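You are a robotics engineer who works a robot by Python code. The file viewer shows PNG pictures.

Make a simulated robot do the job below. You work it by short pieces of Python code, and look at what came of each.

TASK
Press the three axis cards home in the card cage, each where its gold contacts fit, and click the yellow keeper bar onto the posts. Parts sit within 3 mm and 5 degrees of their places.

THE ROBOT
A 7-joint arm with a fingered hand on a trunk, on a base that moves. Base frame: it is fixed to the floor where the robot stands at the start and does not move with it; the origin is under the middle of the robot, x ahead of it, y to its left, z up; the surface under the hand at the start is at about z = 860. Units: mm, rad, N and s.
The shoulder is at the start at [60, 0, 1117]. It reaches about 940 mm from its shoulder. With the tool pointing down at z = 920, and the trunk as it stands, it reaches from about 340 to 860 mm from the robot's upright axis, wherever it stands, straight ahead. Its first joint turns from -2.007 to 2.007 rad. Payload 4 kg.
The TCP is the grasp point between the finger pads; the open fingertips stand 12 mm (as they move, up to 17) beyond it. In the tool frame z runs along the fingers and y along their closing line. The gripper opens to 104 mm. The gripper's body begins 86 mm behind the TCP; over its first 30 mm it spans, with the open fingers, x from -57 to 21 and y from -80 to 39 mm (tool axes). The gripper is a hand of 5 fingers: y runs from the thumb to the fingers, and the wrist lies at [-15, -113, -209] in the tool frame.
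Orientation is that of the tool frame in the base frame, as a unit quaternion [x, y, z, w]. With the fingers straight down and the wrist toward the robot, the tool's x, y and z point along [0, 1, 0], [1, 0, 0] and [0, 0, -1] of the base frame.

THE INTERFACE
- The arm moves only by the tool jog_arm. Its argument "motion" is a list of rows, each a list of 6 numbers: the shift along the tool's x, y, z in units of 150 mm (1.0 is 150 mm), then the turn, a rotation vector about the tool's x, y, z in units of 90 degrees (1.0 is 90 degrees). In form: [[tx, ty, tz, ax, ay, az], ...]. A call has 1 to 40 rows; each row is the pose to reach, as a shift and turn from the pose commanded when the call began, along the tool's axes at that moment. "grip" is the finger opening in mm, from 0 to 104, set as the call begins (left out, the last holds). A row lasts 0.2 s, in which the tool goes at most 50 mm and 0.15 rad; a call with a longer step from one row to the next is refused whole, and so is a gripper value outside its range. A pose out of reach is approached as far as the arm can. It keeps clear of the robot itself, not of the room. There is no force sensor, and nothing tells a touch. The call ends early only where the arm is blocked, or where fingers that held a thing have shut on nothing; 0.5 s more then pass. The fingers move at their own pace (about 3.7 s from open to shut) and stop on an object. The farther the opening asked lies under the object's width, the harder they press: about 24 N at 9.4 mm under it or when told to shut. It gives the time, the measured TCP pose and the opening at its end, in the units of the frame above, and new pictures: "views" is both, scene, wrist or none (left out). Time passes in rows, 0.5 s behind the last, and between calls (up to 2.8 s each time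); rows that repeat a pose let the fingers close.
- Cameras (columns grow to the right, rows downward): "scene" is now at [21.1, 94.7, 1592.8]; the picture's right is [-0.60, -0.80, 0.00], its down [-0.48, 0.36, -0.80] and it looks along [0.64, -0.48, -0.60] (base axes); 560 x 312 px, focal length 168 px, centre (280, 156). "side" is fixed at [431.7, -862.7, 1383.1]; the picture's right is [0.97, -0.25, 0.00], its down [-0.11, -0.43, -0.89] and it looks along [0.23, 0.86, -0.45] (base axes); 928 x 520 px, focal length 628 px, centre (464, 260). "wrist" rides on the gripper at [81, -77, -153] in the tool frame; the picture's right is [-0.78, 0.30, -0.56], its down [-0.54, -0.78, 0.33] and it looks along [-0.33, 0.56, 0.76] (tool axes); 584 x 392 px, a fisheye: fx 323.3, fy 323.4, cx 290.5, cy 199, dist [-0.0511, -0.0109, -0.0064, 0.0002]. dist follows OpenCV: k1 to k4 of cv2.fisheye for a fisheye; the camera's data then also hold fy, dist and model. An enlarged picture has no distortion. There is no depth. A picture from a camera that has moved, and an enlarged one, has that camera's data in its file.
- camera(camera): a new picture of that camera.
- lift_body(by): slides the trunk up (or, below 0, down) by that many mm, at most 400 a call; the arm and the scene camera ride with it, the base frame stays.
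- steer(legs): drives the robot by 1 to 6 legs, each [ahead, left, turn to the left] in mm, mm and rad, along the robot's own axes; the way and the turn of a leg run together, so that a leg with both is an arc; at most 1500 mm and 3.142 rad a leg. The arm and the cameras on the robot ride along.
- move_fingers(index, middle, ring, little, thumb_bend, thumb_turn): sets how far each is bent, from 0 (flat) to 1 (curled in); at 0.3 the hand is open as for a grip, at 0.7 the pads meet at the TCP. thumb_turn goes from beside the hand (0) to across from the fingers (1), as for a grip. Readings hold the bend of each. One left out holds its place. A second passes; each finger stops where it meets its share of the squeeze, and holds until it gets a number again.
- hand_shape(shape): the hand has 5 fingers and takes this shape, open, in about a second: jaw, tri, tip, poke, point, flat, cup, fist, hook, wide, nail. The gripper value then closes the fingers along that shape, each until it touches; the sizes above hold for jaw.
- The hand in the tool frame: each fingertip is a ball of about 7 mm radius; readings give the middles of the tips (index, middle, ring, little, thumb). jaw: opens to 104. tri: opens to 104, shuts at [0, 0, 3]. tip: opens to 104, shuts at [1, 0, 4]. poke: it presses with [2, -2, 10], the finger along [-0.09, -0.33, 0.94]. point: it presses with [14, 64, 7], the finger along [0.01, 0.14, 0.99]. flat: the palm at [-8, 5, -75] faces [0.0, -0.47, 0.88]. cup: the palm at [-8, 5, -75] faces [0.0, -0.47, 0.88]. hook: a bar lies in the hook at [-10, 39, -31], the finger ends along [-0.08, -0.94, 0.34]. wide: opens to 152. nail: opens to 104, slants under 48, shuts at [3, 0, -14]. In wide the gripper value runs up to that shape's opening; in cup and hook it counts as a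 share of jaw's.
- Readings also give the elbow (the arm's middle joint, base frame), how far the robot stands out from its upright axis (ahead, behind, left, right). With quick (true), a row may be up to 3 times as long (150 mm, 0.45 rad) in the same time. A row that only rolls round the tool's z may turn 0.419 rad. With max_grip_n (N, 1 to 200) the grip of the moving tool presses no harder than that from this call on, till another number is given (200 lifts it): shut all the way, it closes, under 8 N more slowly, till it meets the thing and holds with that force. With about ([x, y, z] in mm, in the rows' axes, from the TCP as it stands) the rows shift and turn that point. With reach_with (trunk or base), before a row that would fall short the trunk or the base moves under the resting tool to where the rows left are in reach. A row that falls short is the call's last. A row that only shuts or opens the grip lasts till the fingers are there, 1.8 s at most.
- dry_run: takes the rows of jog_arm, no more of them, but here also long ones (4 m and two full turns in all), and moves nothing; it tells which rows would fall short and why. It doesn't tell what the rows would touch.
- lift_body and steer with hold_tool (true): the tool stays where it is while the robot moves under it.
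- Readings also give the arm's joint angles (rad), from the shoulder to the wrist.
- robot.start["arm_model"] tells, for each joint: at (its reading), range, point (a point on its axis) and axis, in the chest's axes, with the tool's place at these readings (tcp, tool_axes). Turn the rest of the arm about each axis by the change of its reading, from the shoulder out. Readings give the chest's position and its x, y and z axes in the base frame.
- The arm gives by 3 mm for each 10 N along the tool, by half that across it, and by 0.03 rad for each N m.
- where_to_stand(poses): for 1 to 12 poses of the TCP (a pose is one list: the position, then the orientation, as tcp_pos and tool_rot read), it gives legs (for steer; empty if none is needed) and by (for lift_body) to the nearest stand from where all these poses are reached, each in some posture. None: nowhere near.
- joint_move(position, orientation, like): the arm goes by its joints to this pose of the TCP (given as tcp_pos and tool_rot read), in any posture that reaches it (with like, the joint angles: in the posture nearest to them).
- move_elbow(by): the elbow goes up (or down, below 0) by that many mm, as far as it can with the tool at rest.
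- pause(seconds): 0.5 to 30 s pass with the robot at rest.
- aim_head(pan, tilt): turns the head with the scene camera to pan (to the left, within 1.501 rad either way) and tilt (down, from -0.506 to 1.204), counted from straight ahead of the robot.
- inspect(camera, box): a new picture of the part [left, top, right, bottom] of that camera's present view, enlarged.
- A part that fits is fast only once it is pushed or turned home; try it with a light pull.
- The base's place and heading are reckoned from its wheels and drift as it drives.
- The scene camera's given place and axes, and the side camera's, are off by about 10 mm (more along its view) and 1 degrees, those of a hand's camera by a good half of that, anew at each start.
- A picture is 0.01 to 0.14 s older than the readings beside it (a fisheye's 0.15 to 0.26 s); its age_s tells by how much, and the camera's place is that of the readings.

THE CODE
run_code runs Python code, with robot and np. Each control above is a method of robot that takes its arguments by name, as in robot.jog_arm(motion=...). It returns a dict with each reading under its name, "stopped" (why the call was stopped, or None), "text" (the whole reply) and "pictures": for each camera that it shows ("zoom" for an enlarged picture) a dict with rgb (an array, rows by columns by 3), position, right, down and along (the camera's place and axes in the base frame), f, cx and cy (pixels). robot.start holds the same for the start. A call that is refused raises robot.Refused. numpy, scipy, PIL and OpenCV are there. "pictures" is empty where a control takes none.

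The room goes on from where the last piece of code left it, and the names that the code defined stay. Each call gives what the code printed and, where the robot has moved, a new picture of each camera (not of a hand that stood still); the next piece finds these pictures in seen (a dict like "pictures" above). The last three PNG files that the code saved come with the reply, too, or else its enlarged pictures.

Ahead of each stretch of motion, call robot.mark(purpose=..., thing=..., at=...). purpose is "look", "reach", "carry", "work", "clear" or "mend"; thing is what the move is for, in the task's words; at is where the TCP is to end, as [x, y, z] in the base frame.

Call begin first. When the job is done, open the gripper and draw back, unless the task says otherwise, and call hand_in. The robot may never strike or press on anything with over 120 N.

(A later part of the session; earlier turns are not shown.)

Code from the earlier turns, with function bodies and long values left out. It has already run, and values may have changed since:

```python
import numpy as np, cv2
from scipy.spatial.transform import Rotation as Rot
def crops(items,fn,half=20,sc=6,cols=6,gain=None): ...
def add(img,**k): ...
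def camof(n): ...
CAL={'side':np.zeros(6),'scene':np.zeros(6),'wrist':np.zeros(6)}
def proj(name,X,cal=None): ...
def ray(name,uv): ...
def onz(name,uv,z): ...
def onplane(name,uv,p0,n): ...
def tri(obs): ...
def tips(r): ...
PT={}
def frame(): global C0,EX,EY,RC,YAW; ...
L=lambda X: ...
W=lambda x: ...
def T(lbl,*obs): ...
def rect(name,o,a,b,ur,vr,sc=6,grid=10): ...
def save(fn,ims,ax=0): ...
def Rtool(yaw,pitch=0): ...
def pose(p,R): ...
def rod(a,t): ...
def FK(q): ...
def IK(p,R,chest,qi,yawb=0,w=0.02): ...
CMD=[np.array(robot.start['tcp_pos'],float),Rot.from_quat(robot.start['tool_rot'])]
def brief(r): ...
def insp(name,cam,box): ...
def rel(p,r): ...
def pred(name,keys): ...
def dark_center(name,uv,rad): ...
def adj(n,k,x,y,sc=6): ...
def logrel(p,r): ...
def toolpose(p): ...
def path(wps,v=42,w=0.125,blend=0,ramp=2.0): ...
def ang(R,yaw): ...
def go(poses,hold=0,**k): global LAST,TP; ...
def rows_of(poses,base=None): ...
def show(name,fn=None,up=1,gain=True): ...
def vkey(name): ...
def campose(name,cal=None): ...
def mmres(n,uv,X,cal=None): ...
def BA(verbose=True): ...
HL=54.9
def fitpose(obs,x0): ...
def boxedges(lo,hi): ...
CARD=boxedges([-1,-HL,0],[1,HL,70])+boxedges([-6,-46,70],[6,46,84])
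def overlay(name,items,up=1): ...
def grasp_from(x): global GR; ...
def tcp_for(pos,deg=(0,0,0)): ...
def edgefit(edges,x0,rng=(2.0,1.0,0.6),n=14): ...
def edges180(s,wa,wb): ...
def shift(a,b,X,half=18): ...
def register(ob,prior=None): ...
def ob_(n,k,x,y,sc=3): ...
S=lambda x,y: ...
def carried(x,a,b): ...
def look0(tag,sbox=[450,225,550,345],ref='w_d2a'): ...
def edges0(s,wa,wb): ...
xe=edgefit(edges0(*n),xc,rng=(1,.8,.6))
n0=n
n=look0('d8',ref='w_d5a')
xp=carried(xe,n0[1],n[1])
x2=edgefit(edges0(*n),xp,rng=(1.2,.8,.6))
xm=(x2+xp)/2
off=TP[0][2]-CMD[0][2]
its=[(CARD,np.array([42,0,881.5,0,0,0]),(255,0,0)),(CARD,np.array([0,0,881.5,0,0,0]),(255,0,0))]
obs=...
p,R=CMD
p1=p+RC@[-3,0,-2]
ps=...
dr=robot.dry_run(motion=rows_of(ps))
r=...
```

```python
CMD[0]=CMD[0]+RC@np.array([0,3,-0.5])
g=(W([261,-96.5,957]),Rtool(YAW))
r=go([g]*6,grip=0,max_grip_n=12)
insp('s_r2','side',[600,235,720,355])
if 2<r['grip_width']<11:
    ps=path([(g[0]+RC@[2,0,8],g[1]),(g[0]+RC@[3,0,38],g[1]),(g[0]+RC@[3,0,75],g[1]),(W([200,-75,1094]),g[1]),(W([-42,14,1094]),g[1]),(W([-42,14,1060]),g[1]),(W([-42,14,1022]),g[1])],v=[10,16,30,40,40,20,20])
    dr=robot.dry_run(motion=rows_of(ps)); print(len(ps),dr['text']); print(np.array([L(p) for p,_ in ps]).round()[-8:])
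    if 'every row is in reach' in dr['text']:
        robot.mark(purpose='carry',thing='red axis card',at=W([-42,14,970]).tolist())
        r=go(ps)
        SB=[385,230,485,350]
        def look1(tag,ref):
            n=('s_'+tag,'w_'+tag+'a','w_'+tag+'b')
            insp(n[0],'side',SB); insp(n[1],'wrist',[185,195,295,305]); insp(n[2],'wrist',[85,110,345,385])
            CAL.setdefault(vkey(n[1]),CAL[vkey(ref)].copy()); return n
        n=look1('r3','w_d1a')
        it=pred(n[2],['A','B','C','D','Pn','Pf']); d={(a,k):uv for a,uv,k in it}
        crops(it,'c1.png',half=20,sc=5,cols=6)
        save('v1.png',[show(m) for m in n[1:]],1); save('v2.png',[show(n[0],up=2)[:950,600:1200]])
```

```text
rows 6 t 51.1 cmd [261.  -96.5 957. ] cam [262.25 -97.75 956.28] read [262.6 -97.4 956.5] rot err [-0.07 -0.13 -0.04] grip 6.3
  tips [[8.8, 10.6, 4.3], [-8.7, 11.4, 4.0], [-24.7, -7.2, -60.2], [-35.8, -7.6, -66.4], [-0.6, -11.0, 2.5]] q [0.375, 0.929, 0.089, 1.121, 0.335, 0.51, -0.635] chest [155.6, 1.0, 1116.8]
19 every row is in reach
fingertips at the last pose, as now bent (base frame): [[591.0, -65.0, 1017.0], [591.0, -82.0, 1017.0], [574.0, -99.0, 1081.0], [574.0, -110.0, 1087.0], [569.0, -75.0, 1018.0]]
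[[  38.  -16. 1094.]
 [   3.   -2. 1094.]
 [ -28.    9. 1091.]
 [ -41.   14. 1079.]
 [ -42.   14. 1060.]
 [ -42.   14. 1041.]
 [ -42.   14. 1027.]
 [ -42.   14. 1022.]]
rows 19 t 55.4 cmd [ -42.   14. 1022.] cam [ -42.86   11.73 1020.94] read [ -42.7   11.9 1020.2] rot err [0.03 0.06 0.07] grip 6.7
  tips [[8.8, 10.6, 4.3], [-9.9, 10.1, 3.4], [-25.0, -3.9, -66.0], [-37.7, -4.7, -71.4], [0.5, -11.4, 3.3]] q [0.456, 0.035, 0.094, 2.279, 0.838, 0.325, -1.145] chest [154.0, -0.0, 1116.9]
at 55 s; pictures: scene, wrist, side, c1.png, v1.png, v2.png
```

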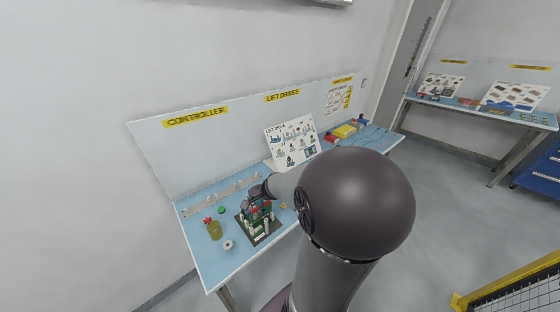

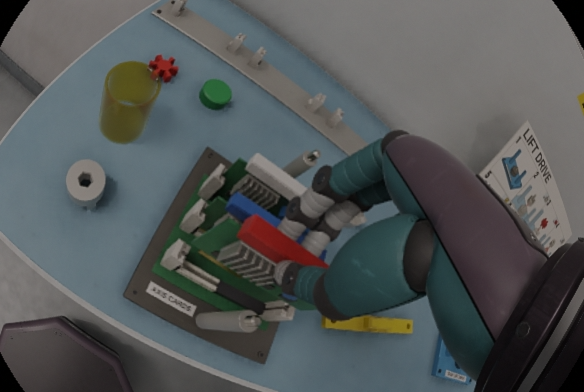

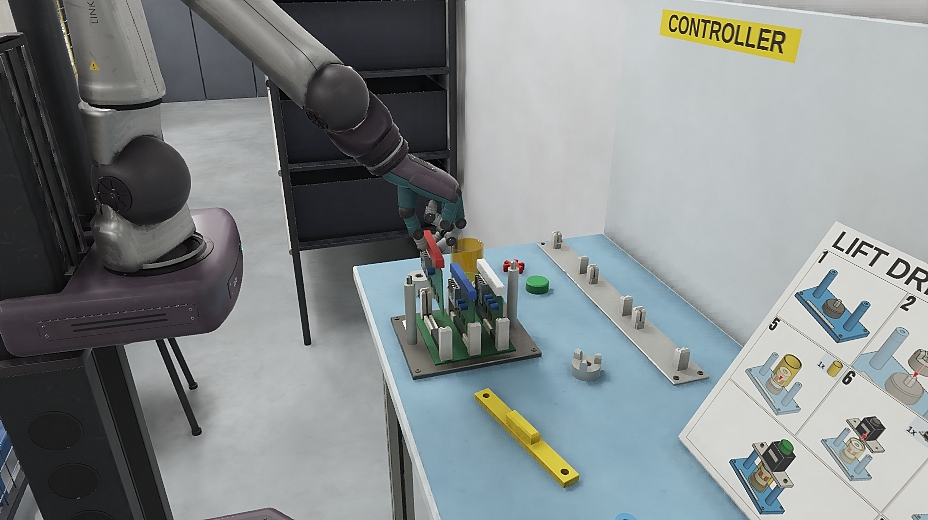

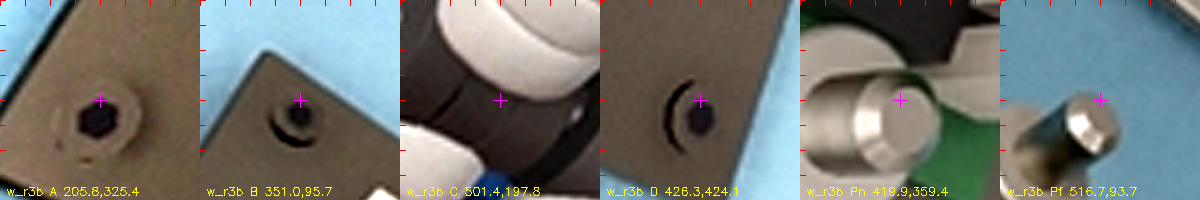

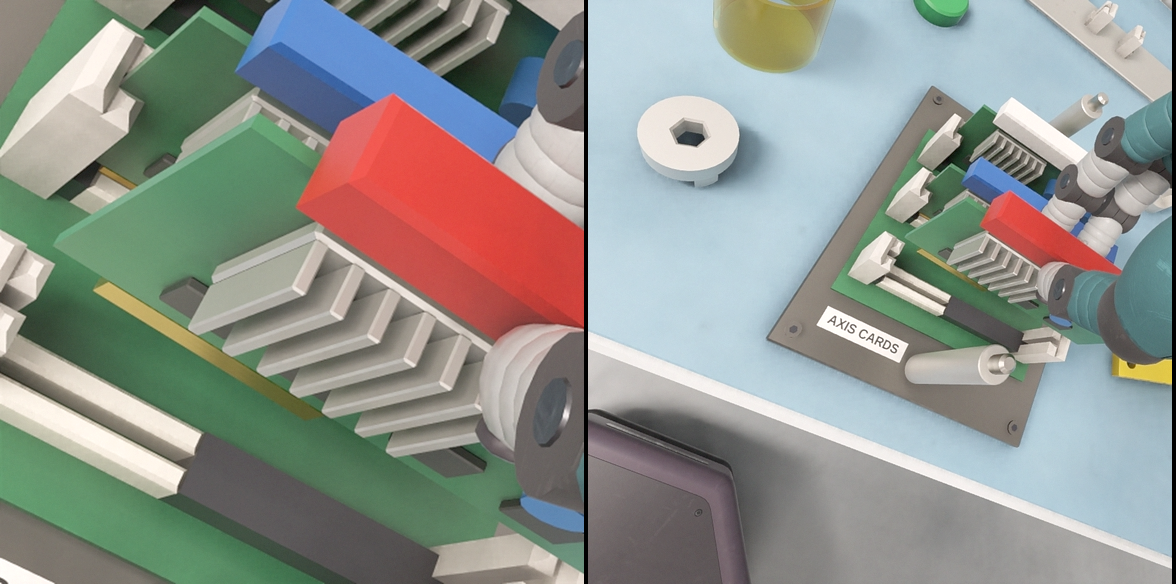

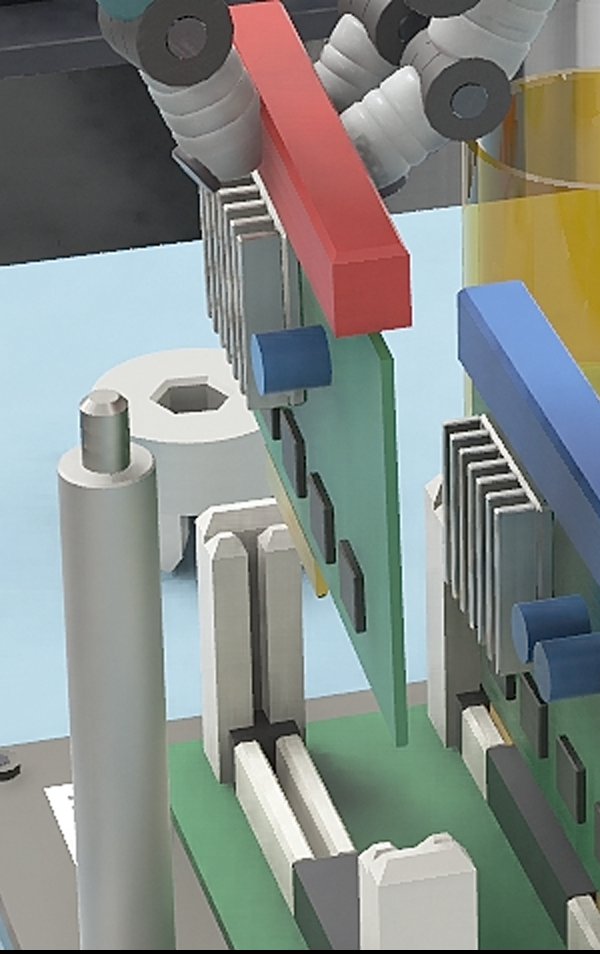

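```python
register([ob_(n[2],'A',-3,21,5),ob_(n[2],'B',0,16,5),ob_(n[2],'D',1,19,5),ob_(n[2],'Pn',8,24,5),ob_(n[2],'Pf',-1,21,5)],CAL[vkey('w_d1a')])
obs=[(n[1],(297,206),[-5.8,45.7,70]),(n[1],(257,114),[1,HL,70]),(n[1],(53,247),[-1,HL,0]),(n[1],(394,93),[5,45,83.7]),
(n[0],S(335,337),[-5.8,-45.7,70]),(n[0],S(412,326),[5.8,-45.7,70]),(n[0],S(393,358),[1,-HL,70]),(n[0],S(396,747),[-1,-HL,0]),(n[0],S(275,1),[5,45,83.7])]
xc=fitpose(obs,np.array([-42,0,940,0,0,0.]))
def edges1(s,wa,wb):
    return [(wa,[-1,54,0],[-1,46,0]),(wa,[-1,2,0],[-1,-25,0]),(wa,[1,HL,4],[1,HL,68]),(wa,[1,54,70],[1,48,70]),(wa,[5,43,83.7],[5,15,83.7]),(wa,[-5.8,44,70],[-5.8,20,70]),
     (s,[1,-HL,3],[1,-HL,67]),(s,[-1,-HL,3],[-1,-HL,67]),(s,[-1,-52,0],[-1,0,0]),(s,[-1,10,0],[-1,42,0]),(s,[5.8,-45.7,71],[5.8,-45.7,82]),(s,[-5,-45.7,70],[5,-45.7,70]),(s,[5.5,-44,83.2],[5.5,43,83.2])]
xe=edgefit(edges1(*n),xc,rng=(.8,.6))
its=[(CARD,xe,(255,0,0))]
save('v1.png',[overlay(n[1],its),overlay(n[0],its,2)[:950,600:1200]],1)
```

```text
view [-0.51 -1.47 -0.22] [0.05 0.06 0.03] [ 0.24  0.06 -0.13  0.07 -0.15  0.04 -0.18 -0.01  0.2  -0.18]
pts: pos [-41.13   1.37 939.15] deg [ 1.35 -1.49 -2.53] res [0.2 0.1 0.3 1.2 0.2 0.3 0.1 0.1 1. ]
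edges: pos [-41.19   1.64 939.32] deg [ 1.7  -1.38 -2.54] n 164 / 182 med 0.1
   [(14, 0.05), (11, 0.38), (14, 0.02), (14, 0.0), (12, 0.34), (8, -0.22), (14, 0.01), (14, 0.05), (14, 0.1), (8, 0.71), (14, -0.08), (14, -0.01), (13, 0.25)]
at 55 s; pictures: v1.png
```

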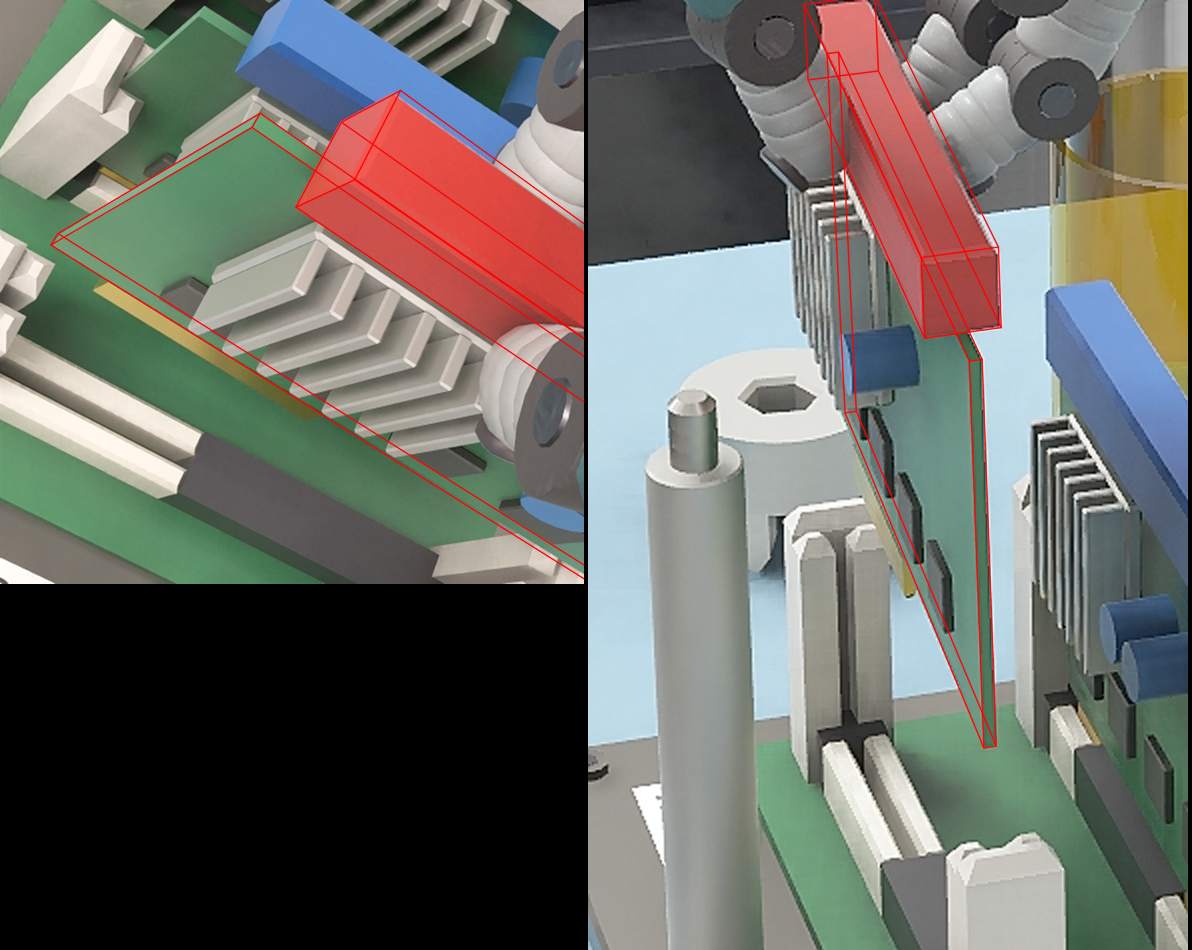

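```python
xr=(2*xe+xc)/3; grasp_from(xr)
r=go(path([tcp_for([-42,0,926])],v=8,w=0.05,ramp=1.5))
n0=n; n=look1('r4',n0[1])
ob=[(n[2],dark_center(n[2],proj(n[2],PT[k]),rad),k) for k,rad in(('A',7),('B',4.5),('D',5))]
print([(o[1],proj(n[2],PT[o[2]]).round(1)) for o in ob])
register(ob,CAL[vkey(n0[1])])
xp=carried(xr,n0[1],n[1]); print('pred',xp[:3].round(2),np.degrees(xp[3:]).round(2))
x2=edgefit(edges1(*n),xp,rng=(1.2,.8,.6))
its=[(CARD,x2,(255,0,0))]
save('v1.png',[overlay(n[1],its),overlay(n[0],its,2)[:950,600:1200]],1)
it=pred(n[2],['A','B','D','Pn','Pf']); crops(it,'c1.png',half=20,sc=5,cols=5)
```

```text
rows 4 t 56.8 cmd [ -41.39   14.73 1008.36] cam [ -42.09   12.23 1007.42] read [ -41.    11.8 1007.1] rot err [ 0.05 -0.07  0.15] grip 6.7
  tips [[8.8, 10.6, 4.3], [-9.9, 10.1, 3.4], [-25.0, -3.9, -66.0], [-37.7, -4.7, -71.4], [0.5, -11.4, 3.3]] q [0.45, 0.075, 0.105, 2.276, 0.84, 0.302, -1.197] chest [154.1, -0.0, 1116.8]
[((np.float64(207.5), np.float64(313.5)), array([206.1, 313.2])), ((np.float64(366.1), np.float64(84.6)), array([366.8,  85. ])), ((np.float64(428.0), np.float64(426.9)), array([426.7, 428.3]))]
view [-0.91 -1.67 -0.72] [-0.1   0.16  0.34] [-0.09 -0.02  0.07  0.04  0.01 -0.03]
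pred [-42.4    0.17 926.25] [ 0.07 -0.18 -0.27]
edges: pos [-42.07   0.15 926.21] deg [0.13 0.03 0.79] n 175 / 182 med 0.12
   [(14, 0.15), (11, 0.07), (14, -0.01), (14, 0.07), (12, 0.29), (14, -0.3), (14, 0.01), (14, 0.05), (13, -0.02), (13, 0.59), (14, -0.12), (14, 0.02), (14, 0.21)]
at 57 s; pictures: scene, wrist, side, w_r4b.png, v1.png, c1.png
```

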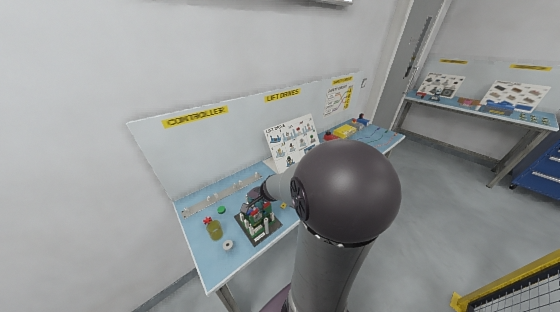

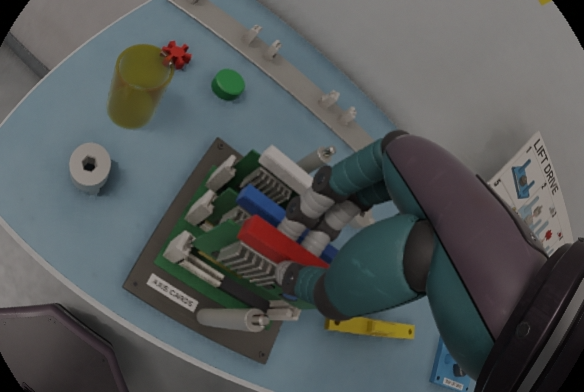

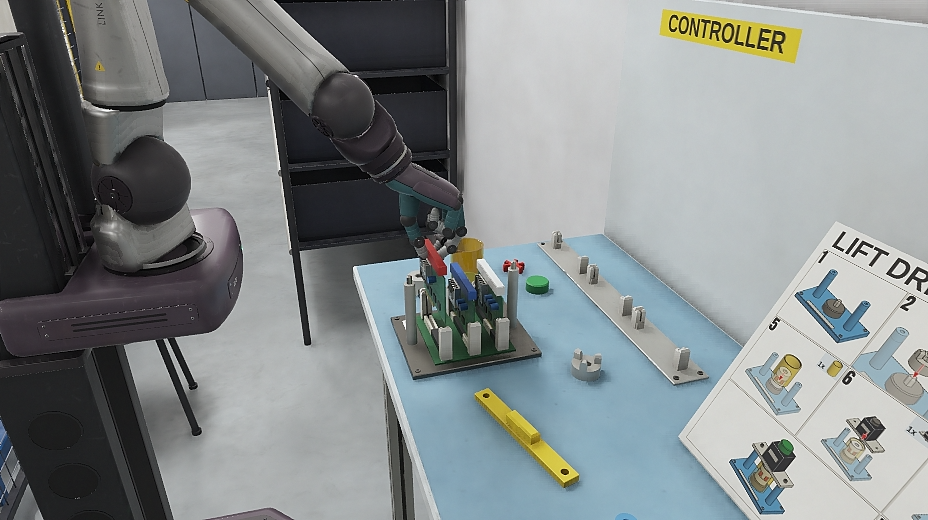

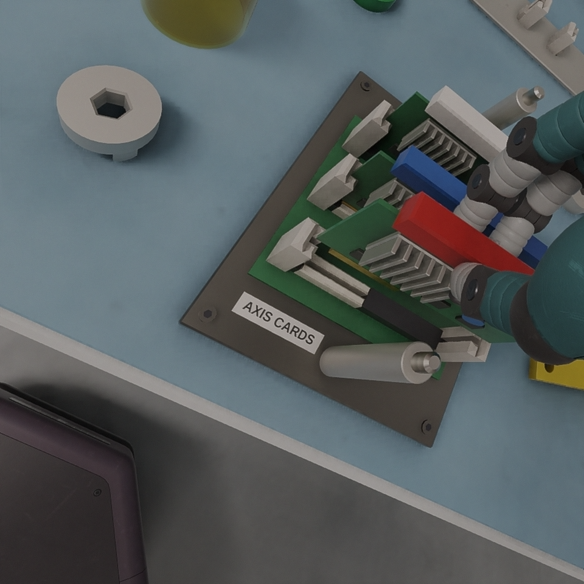

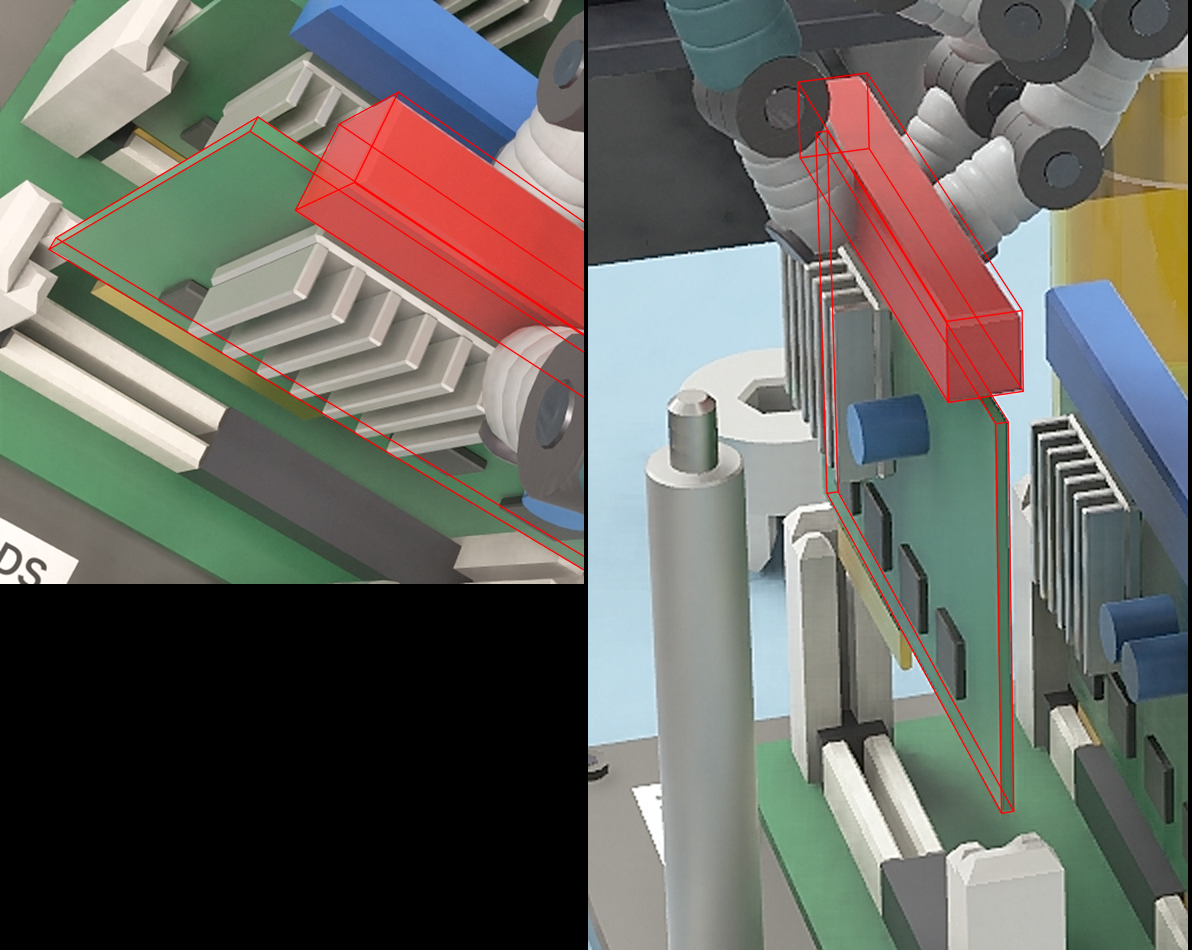

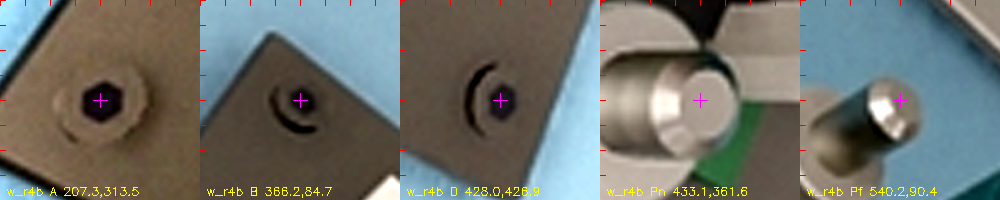

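```python
xm=x2.copy(); xm[3:]*=.6; grasp_from(xm)
robot.mark(purpose='work',thing='red axis card',at=tcp_for([-42,0,881])[0].tolist())
r=go(path([tcp_for([-42,0,923]),tcp_for([-42,0,912]),tcp_for([-42,0,889])],v=[4,6,9]))
off=TP[0][2]-CMD[0][2]; print('z give',off)
if off<1.5:
    r=go(path([tcp_for([-42,0,874.5])],v=4,ramp=1),grip=0,max_grip_n=20)
insp('s_f1','side',[420,250,520,365]); insp('w_f1','wrist',[130,150,340,370])
its=[(CARD,np.array([x,0,881.5,0,0,0]),(255,0,0) if x>=0 else (0,0,255)) for x in(-42,0,42)]
save('v2.png',[overlay('s_f1',its,2)[:1000,400:1100],show('s_f1',up=2)[:1000,400:1100]],1); show('w_f1','w_f1.png');
```

```text
rows 8 t 58.6 cmd [-41.23  14.69 971.13] cam [-41.32  15.03 971.37] read [-41.4  15.5 971.6] rot err [ 0.06 -0.01  0.08] grip 6.7
  tips [[8.8, 10.6, 4.3], [-9.9, 10.1, 3.4], [-25.0, -3.9, -66.0], [-37.7, -4.7, -71.4], [-1.5, -11.8, 2.4]] q [0.55, 0.18, 0.223, 2.313, 1.216, 0.195, -1.59] chest [154.3, -0.1, 1116.9]
z give 0.2425169167772765
rows 5 t 60.0 cmd [-41.23  14.69 956.63] cam [-41.51  14.73 961.52] read [-41.8  13.4 961.5] rot err [-0.13 -0.51  0.07] grip 6.1
  tips [[8.4, 9.9, 4.6], [-9.0, 8.5, 5.0], [-25.0, -3.9, -66.0], [-37.7, -4.7, -71.4], [-1.5, -11.8, 2.4]] q [0.62, 0.223, 0.297, 2.318, 1.445, 0.164, -1.836] chest [152.5, 0.8, 1117.2]
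at 60 s; pictures: scene, wrist, side, s_f1.png, v2.png, w_f1.png
```

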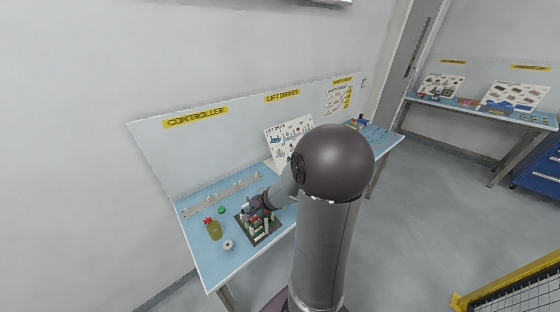

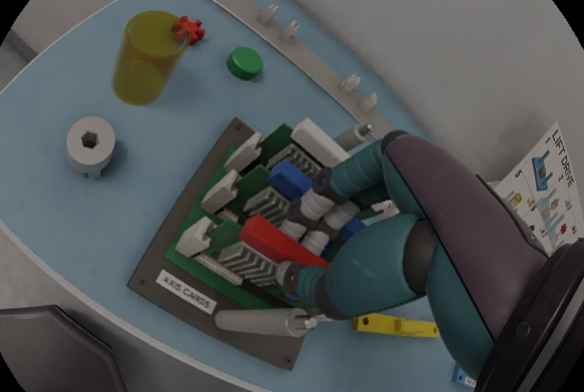

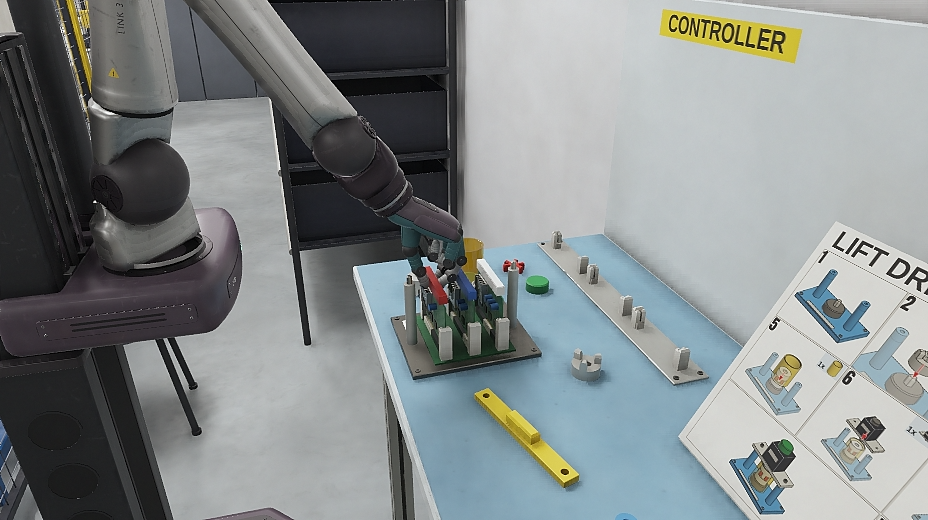

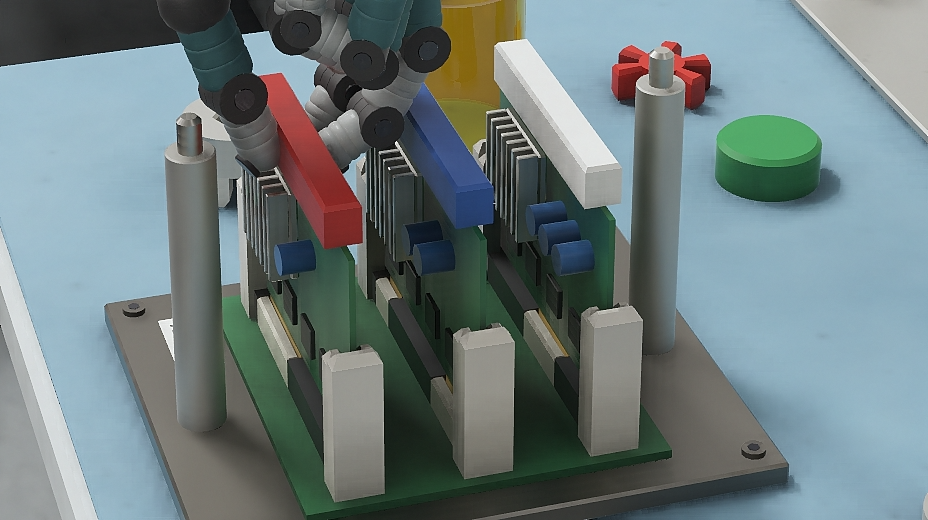

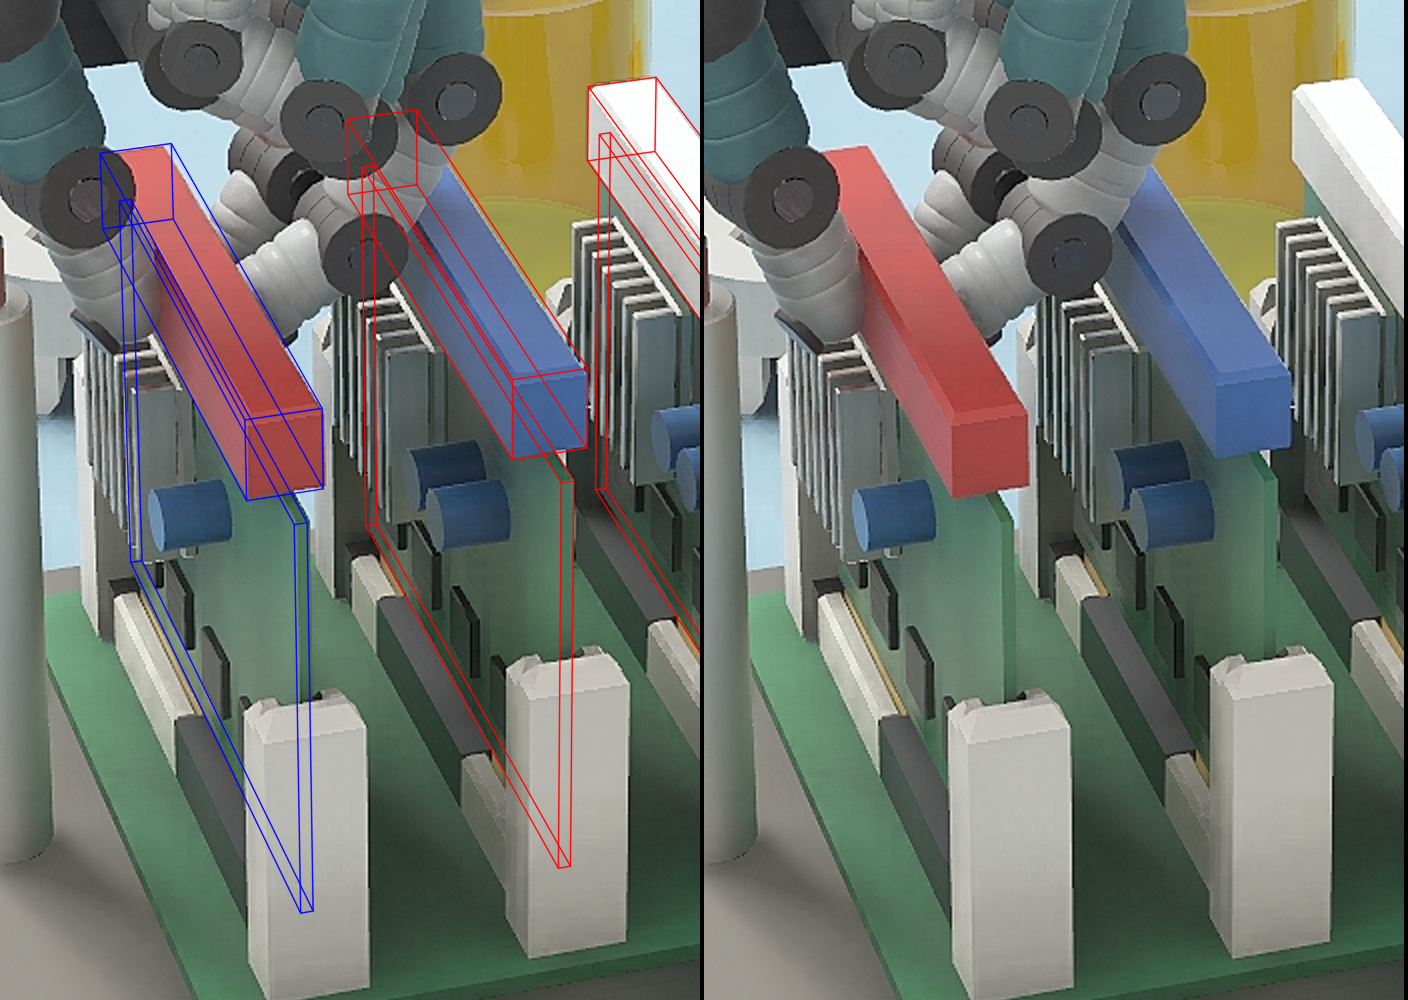

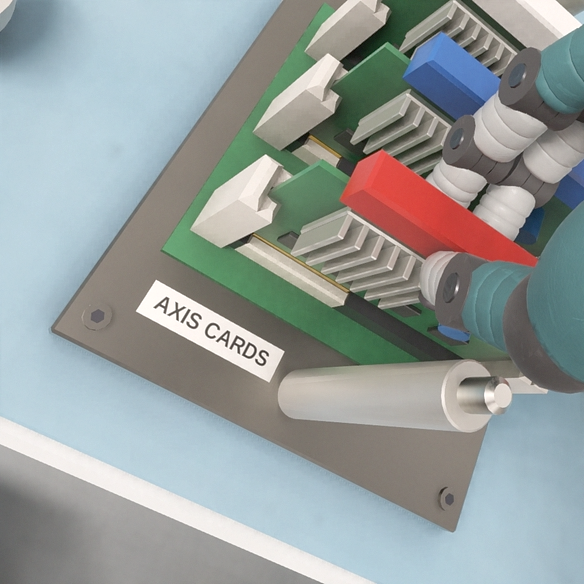

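```python
r=go(path([tcp_for([-42,0,883.3])],v=5,ramp=1))
insp('s_f2','side',[420,250,520,365]); print(shift('s_f1','s_f2',[-42,-46,957],20),shift('s_f1','s_f2',[-50,-10,929]))
BARC=(PT['H1']+PT['H2'])/2; bd=(PT['H2']-PT['H1'])/np.linalg.norm(PT['H2']-PT['H1']); BYAW=np.arctan2(bd[1],bd[0])+np.pi/2
print(BARC,L(BARC),np.degrees(BYAW),np.linalg.norm(PT['H2']-PT['H1']))
RB=Rot.from_euler('z',BYAW).as_matrix()
for lbl,o in dict(hb=[('s_bar',(359,199)),('w_bar1',(245,430))],ht=[('s_bar',(359,171)),('w_bar1',(258,433))],ht2=[('s_bar',(399,151)),('w_bar1',(266,386))],c1=[('s_bar',(224,81)),('w_bar1',(63,451))],c2=[('s_bar',(283,57)),('w_bar1',(69,364))],c3=[('s_bar',(677,431)),('w_bar1',(506,351))],c4=[('s_bar',(611,466)),('w_bar1',(506,423))]).items():
    X,e=tri(o); print(lbl,((X-BARC)@RB).round(1),e)
for uv in[(467,304),(468,275),(471,261),(500,247),(509,256),(508,286)]:
    print(((onplane('s_bar',uv,BARC+bd*(25 if uv[1]>250 and uv!=(471,261) else 23),bd)-BARC)@RB).round(1))
print(((onplane('s_bar',(611,490),BARC+bd*90,bd)-BARC)@RB).round(1))
```

```text
rows 3 t 61.0 cmd [-41.23  14.69 965.43] cam [-40.59  14.79 963.06] read [-40.3  14.3 963.2] rot err [0.14 0.06 0.18] grip 6.4
  tips [[8.4, 9.9, 4.6], [-9.9, 9.3, 4.4], [-25.0, -3.9, -66.0], [-37.7, -4.7, -71.4], [0.2, -11.3, 3.5]] q [0.59, 0.206, 0.262, 2.316, 1.319, 0.18, -1.705] chest [155.1, 0.2, 1117.6]
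{'right': np.float64(0.0), 'up': np.float64(-0.0), 'q': 0.99} {'right': np.float64(0.0), 'up': np.float64(-0.0), 'q': 0.99}
[ 640.55881313 -308.79428746  868.14898076] [   6.93931667 -224.84516306  868.14898076] 17.758938015236602 155.985190312375
hb [-7.9 23.9  1.1] [0.12, 0.12]
ht [-7.3 25.1 10.1] [0.05, 0.05]
ht2 [ 5.7 24.1 12.2] [0.13, 0.13]
c1 [-10.7  89.6  -0.1] [0.03, 0.03]
c2 [11.4 89.9 -0.5] [0.37, 0.37]
c3 [ 10.8 -89.8   0.3] [0.25, 0.25]
c4 [-11.  -89.6  -0. ] [0.05, 0.05]
[ -6.9 -25.    0.3]
[ -7.1 -25.   10.6]
[ -4.7 -23.   12.8]
[  5.1 -23.   13. ]
[  6.7 -25.   10.6]
[  7.1 -25.   -0.2]
[-10.7 -90.   -8. ]
at 61 s; pictures: scene, wrist, side, s_f2.png
```

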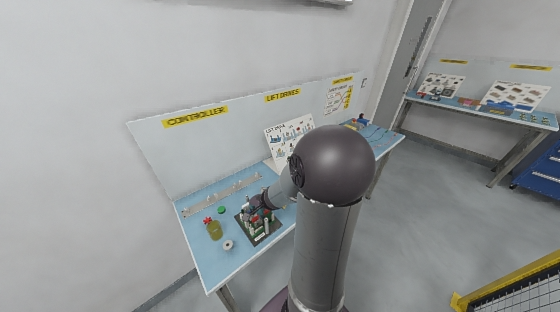

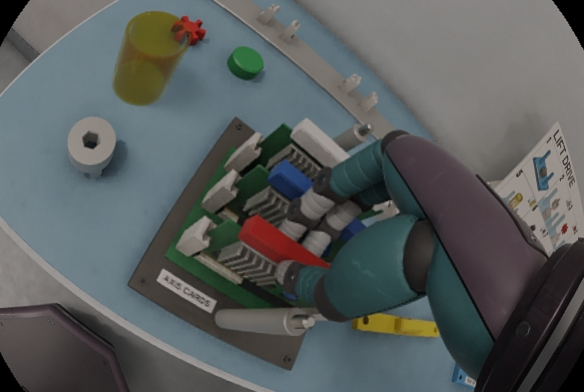

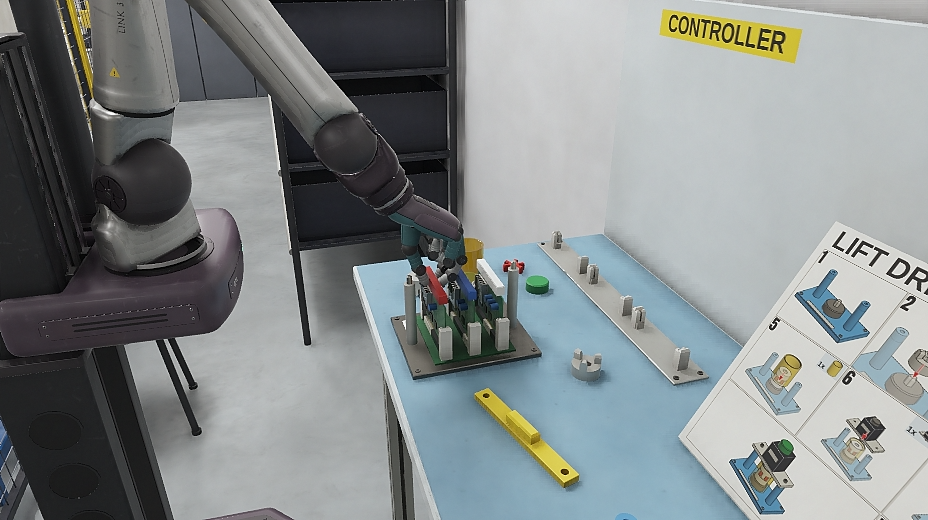

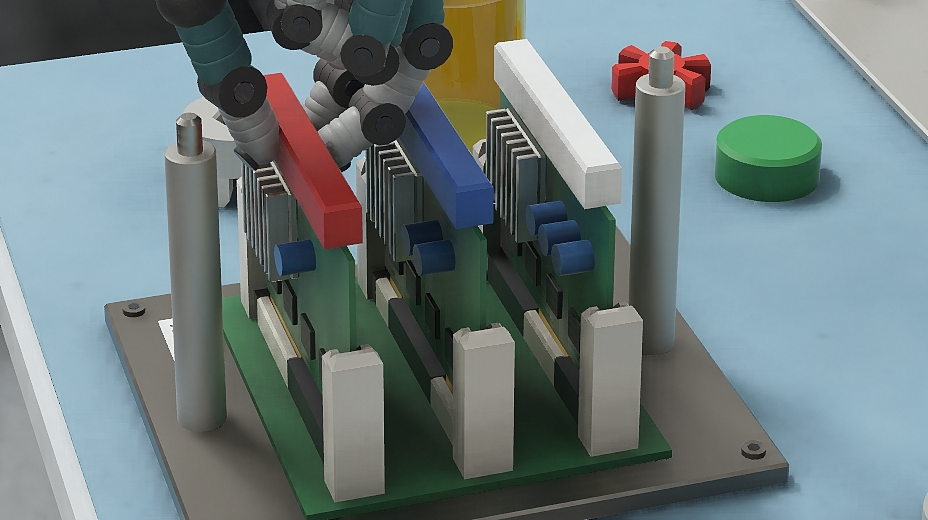

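```python
p,R=CMD; p1=p+RC@[-1.5,0,0]
G=BARC*[1,1,0]+[0,0,880.3]
for sg in(1,-1):
    print(sg,robot.dry_run(motion=rows_of([(p+[0,0,60],R),(G+[0,0,130],Rtool(BYAW)),(G,Rtool(BYAW)),(G+[0,0,130],Rtool(BYAW+sg*.3)),(W([0,0,1030]),Rtool(YAW+sg*np.pi/2)),(W([0,0,975]),Rtool(YAW+sg*np.pi/2))]))['text'])
robot.mark(purpose='clear',thing='red axis card',at=(p1+[0,0,45]).tolist())
r=go([(p,R),(p+RC@[-.7,0,0],R),(p1,R)],grip=20,max_grip_n=12)
ps=path([(p1+[0,0,42],R),(W([-36,-20,1032]),R),(W([-8,-150,1020]),Rtool(BYAW-.08)),(G+[0,0,75],Rtool(BYAW)),(G+[0,0,20],Rtool(BYAW))],v=[22,36,42,36,22])
dr=robot.dry_run(motion=rows_of(ps)); print(len(ps),dr['text']); print(np.array([L(p) for p,_ in ps]).round())
if 'every row is in reach' in dr['text'] and r['grip_width']>16:
    robot.mark(purpose='reach',thing='yellow keeper bar',at=G.tolist())
    r=go(ps)
    insp('s_f3','side',[420,250,520,365]); print([shift('s_f1','s_f3',[x,-46,957],20) for x in(-42,0,42)])
    insp('s_g1','side',[450,365,610,495]); insp('w_g1','wrist',[110,160,360,340])
```

```text
1 every row is in reach
fingertips at the last pose, as now bent (base frame): [[615.0, -76.0, 970.0], [633.0, -76.0, 970.0], [648.0, -89.0, 1040.0], [660.0, -89.0, 1045.0], [624.0, -97.0, 971.0]]
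-1 every row is in reach
fingertips at the last pose, as now bent (base frame): [[632.0, -96.0, 970.0], [614.0, -96.0, 970.0], [598.0, -83.0, 1040.0], [586.0, -83.0, 1045.0], [623.0, -75.0, 971.0]]
rows 3 t 62.8 cmd [-42.73  14.69 965.43] cam [-43.83  12.76 964.93] read [-43.6  13.8 963.9] rot err [ 0.06 -0.15  0.03] grip 21.8
  tips [[8.9, 17.5, 4.1], [-7.9, 18.0, 4.1], [-24.4, -7.1, -56.3], [-35.9, -7.9, -61.5], [-0.2, -17.5, 2.5]] q [0.595, 0.199, 0.265, 2.323, 1.33, 0.18, -1.716] chest [155.0, 1.1, 1116.6]
14 every row is in reach
fingertips at the last pose, as now bent (base frame): [[654.0, -296.0, 895.0], [661.0, -312.0, 895.0], [642.0, -336.0, 955.0], [644.0, -347.0, 961.0], [624.0, -316.0, 896.0]]
[[ -43.   15.  971.]
 [ -43.   15.  987.]
 [ -41.    7. 1007.]
 [ -37.  -16. 1024.]
 [ -29.  -51. 1029.]
 [ -21.  -90. 1026.]
 [ -13. -129. 1021.]
 [  -6. -161. 1008.]
 [  -0. -188.  987.]
 [   4. -212.  965.]
 [   7. -224.  943.]
 [   7. -225.  921.]
 [   7. -225.  906.]
 [   7. -225.  900.]]
rows 14 t 66.1 cmd [   6.94 -224.85  900.3 ] cam [   7.86 -226.03  899.71] read [   8.1 -226.3  899.6] rot err [ 0.16 -0.14  0.05] grip 21.7
  tips [[8.9, 17.5, 4.1], [-9.1, 17.2, 3.9], [-25.5, -6.3, -55.0], [-36.9, -9.4, -62.7], [-0.2, -17.5, 2.5]] q [0.867, 0.777, 0.037, 1.618, 0.96, 0.703, -1.895] chest [154.6, -1.1, 1115.7]
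[{'right': np.float64(-8.69), 'up': np.float64(-2.17), 'q': 0.33}, {'right': np.float64(-8.77), 'up': np.float64(8.77), 'q': 0.19}, {'right': np.float64(3.01), 'up': np.float64(6.99), 'q': 0.41}]
at 66 s; pictures: scene, wrist, side, s_f3.png, s_g1.png, w_g1.png
```

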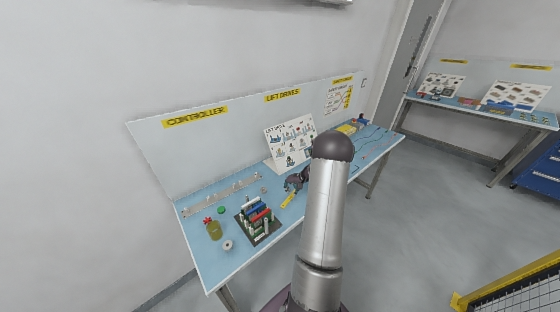

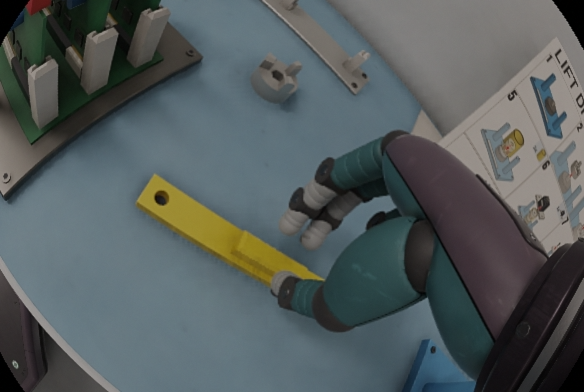

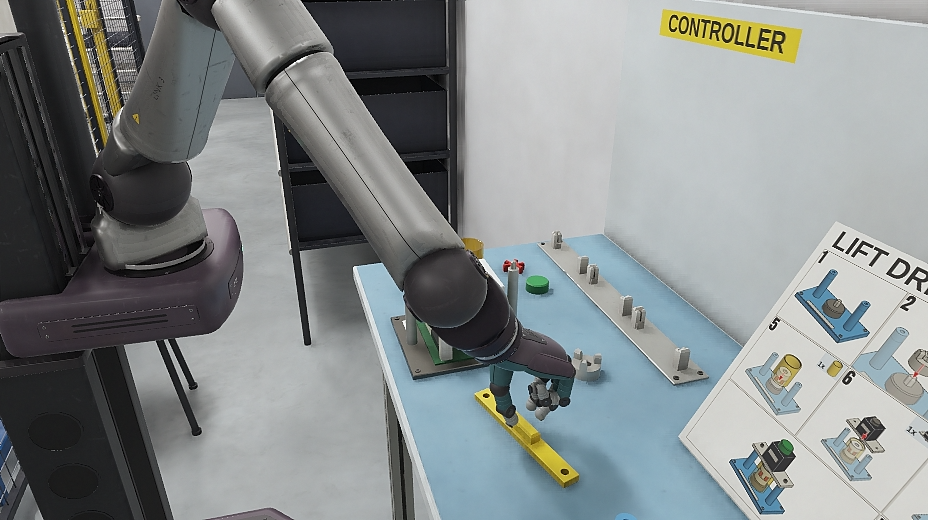

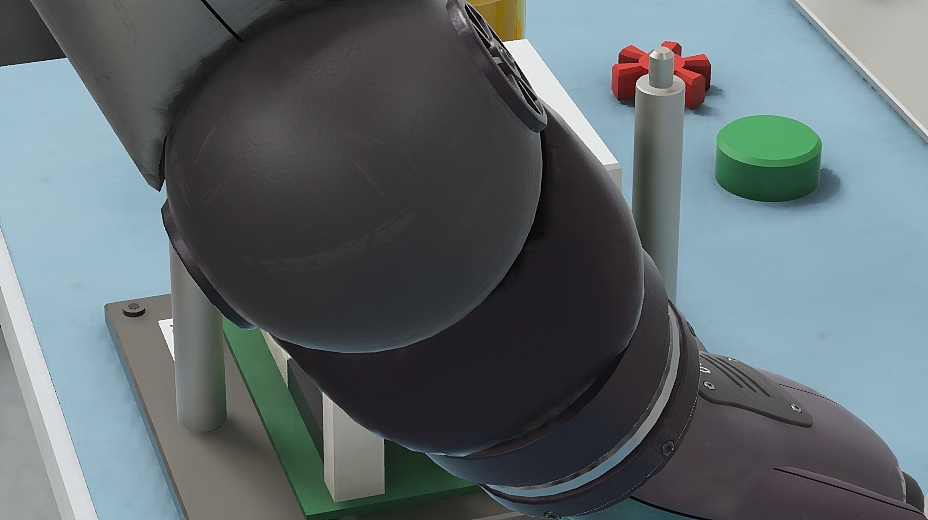

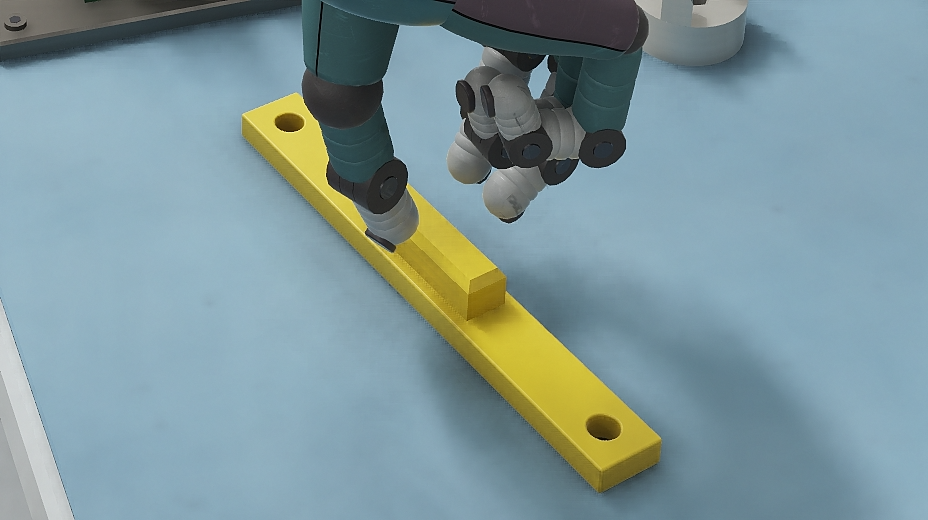

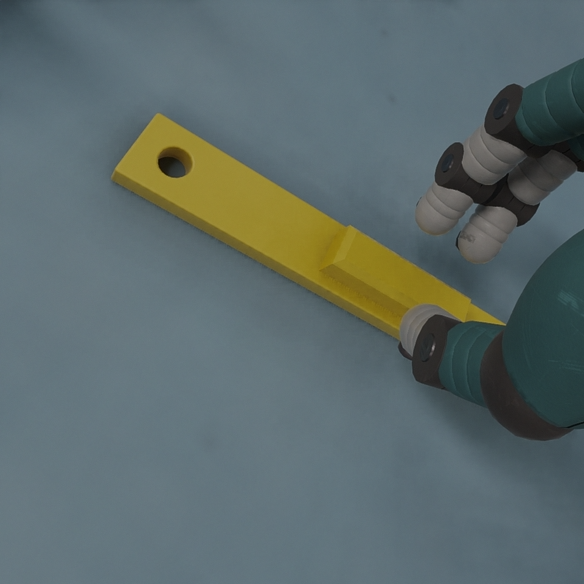

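```python
print('H1 seen vs known',((onz('w_g1',(175,162),PT['H1'][2])-PT['H1'])@RB).round(1))
Tt=TP[0]+TP[1].apply(np.array(LAST['fingertips']))
print('tips in bar frame',((Tt-BARC)@RB).round(1))
print([proj('s_g1',Tt[i]).round(1) for i in(0,1,4)])
crops([('s_g1',tuple(proj('s_g1',Tt[i])),str(i)) for i in(0,1,4)],'c1.png',half=50,sc=3,cols=3)
```

```text
H1 seen vs known [-0. -0.  0.]
tips in bar frame [[ 18.1   7.5  27.5]
 [ 17.8 -10.5  27.7]
 [ -5.9 -27.   86.5]
 [ -9.  -38.4  94.2]
 [-16.9  -1.6  29. ]]
[array([471. , 155.5]), array([507.5, 188.9]), array([394.9, 210.1])]
at 66 s; pictures: c1.png
```

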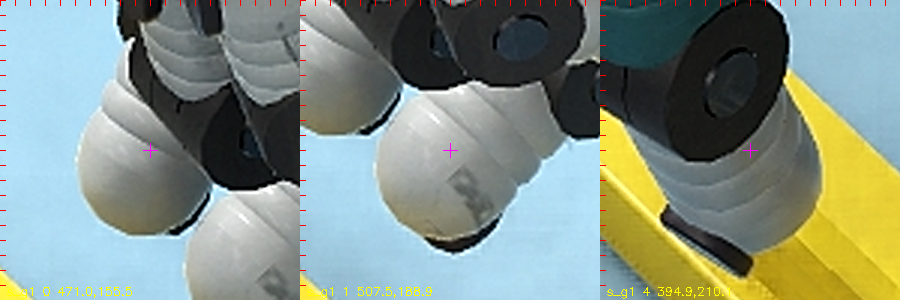

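```python
g=(G+RB@[-0.3,1.3,0.8],Rtool(BYAW))
r=go(path([g],v=10,ramp=1.5))
print('give',TP[0][2]-CMD[0][2])
r=go([g],grip=0,max_grip_n=12)
insp('s_g2','side',[450,365,610,495])
if 5<r['grip_width']<14:
    Y1=YAW+np.pi/2
    ps=path([(g[0]+[0,0,25],g[1]),(g[0]+[0,10,115],Rtool(BYAW+.35)),(W([2,-100,1035]),Rtool(BYAW+.8)),(W([0,-5,1035]),Rtool(Y1-.05)),(W([0,0,1008]),Rtool(Y1))],v=[14,32,38,32,14])
    dr=robot.dry_run(motion=rows_of(ps)); print(len(ps),dr['text'])
    if 'every row is in reach' in dr['text']:
        robot.mark(purpose='carry',thing='yellow keeper bar',at=W([0,0,995]).tolist())
        r=go(ps)
        def look2(tag,ref):
            n=('s_'+tag,'w_'+tag+'a','w_'+tag+'b','sc_'+tag)
            insp(n[0],'side',[385,220,540,307]); insp(n[1],'wrist',[105,130,275,290]); insp(n[2],'wrist',[70,70,350,350]); insp(n[3],'scene',[215,195,300,247])
            CAL.setdefault(vkey(n[1]),CAL[vkey(ref)].copy()); return n
        n=look2('h1','w_d1a')
        it=pred(n[2],['A','B','C','D','Pn'])+pred(n[3],['A','B','D']); d={(a,k):uv for a,uv,k in it}
        crops(it,'c1.png',half=20,sc=5,cols=4)
        save('v1.png',[show(m) for m in n[1:3]],1); save('v2.png',[show(n[0]),show(n[3],up=2)])
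```

```text
rows 4 t 67.3 cmd [   6.31 -223.67  881.1 ] cam [   6.07 -226.79  879.48] read [   5.4 -225.8  879.2] rot err [ 0.26 -0.01  0.09] grip 21.7
  tips [[8.9, 17.5, 4.1], [-9.1, 17.2, 3.9], [-25.5, -6.3, -55.0], [-36.9, -9.4, -62.7], [-0.2, -17.5, 2.5]] q [0.883, 0.819, 0.058, 1.618, 0.981, 0.674, -1.939] chest [154.6, -1.2, 1115.7]
give -1.6187271865754838
rows 1 t 68.7 cmd [   6.31 -223.67  881.1 ] cam [   6.02 -226.61  880.02] read [   5.4 -225.6  879.7] rot err [ 0.22 -0.01  0.12] grip 12.2
  tips [[7.8, 11.1, 2.3], [-9.5, 12.1, 4.2], [-25.3, -6.7, -59.8], [-36.6, -8.2, -65.8], [0.3, -13.7, 2.9]] q [0.883, 0.817, 0.056, 1.618, 0.981, 0.674, -1.939] chest [154.4, -1.1, 1115.7]
16 every row is in reach
fingertips at the last pose, as now bent (base frame): [[614.0, -75.0, 1004.0], [631.0, -74.0, 1003.0], [648.0, -92.0, 1067.0], [659.0, -92.0, 1073.0], [624.0, -99.0, 1005.0]]
rows 16 t 72.3 cmd [   0.    0. 1008.] cam [  -1.11   -2.12 1006.95] read [   0.    -1.3 1008.5] rot err [-0.01  0.14 -0.02] grip 11.2
  tips [[9.1, 10.8, 3.8], [-9.5, 12.1, 4.2], [-25.1, -5.3, -64.4], [-37.9, -5.7, -70.1], [0.3, -13.7, 2.9]] q [0.609, 0.559, 0.234, 1.623, 0.471, 1.3, -2.213] chest [155.0, 0.3, 1115.8]
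at 72 s; pictures: scene, wrist, side, c1.png, v1.png, v2.png
```

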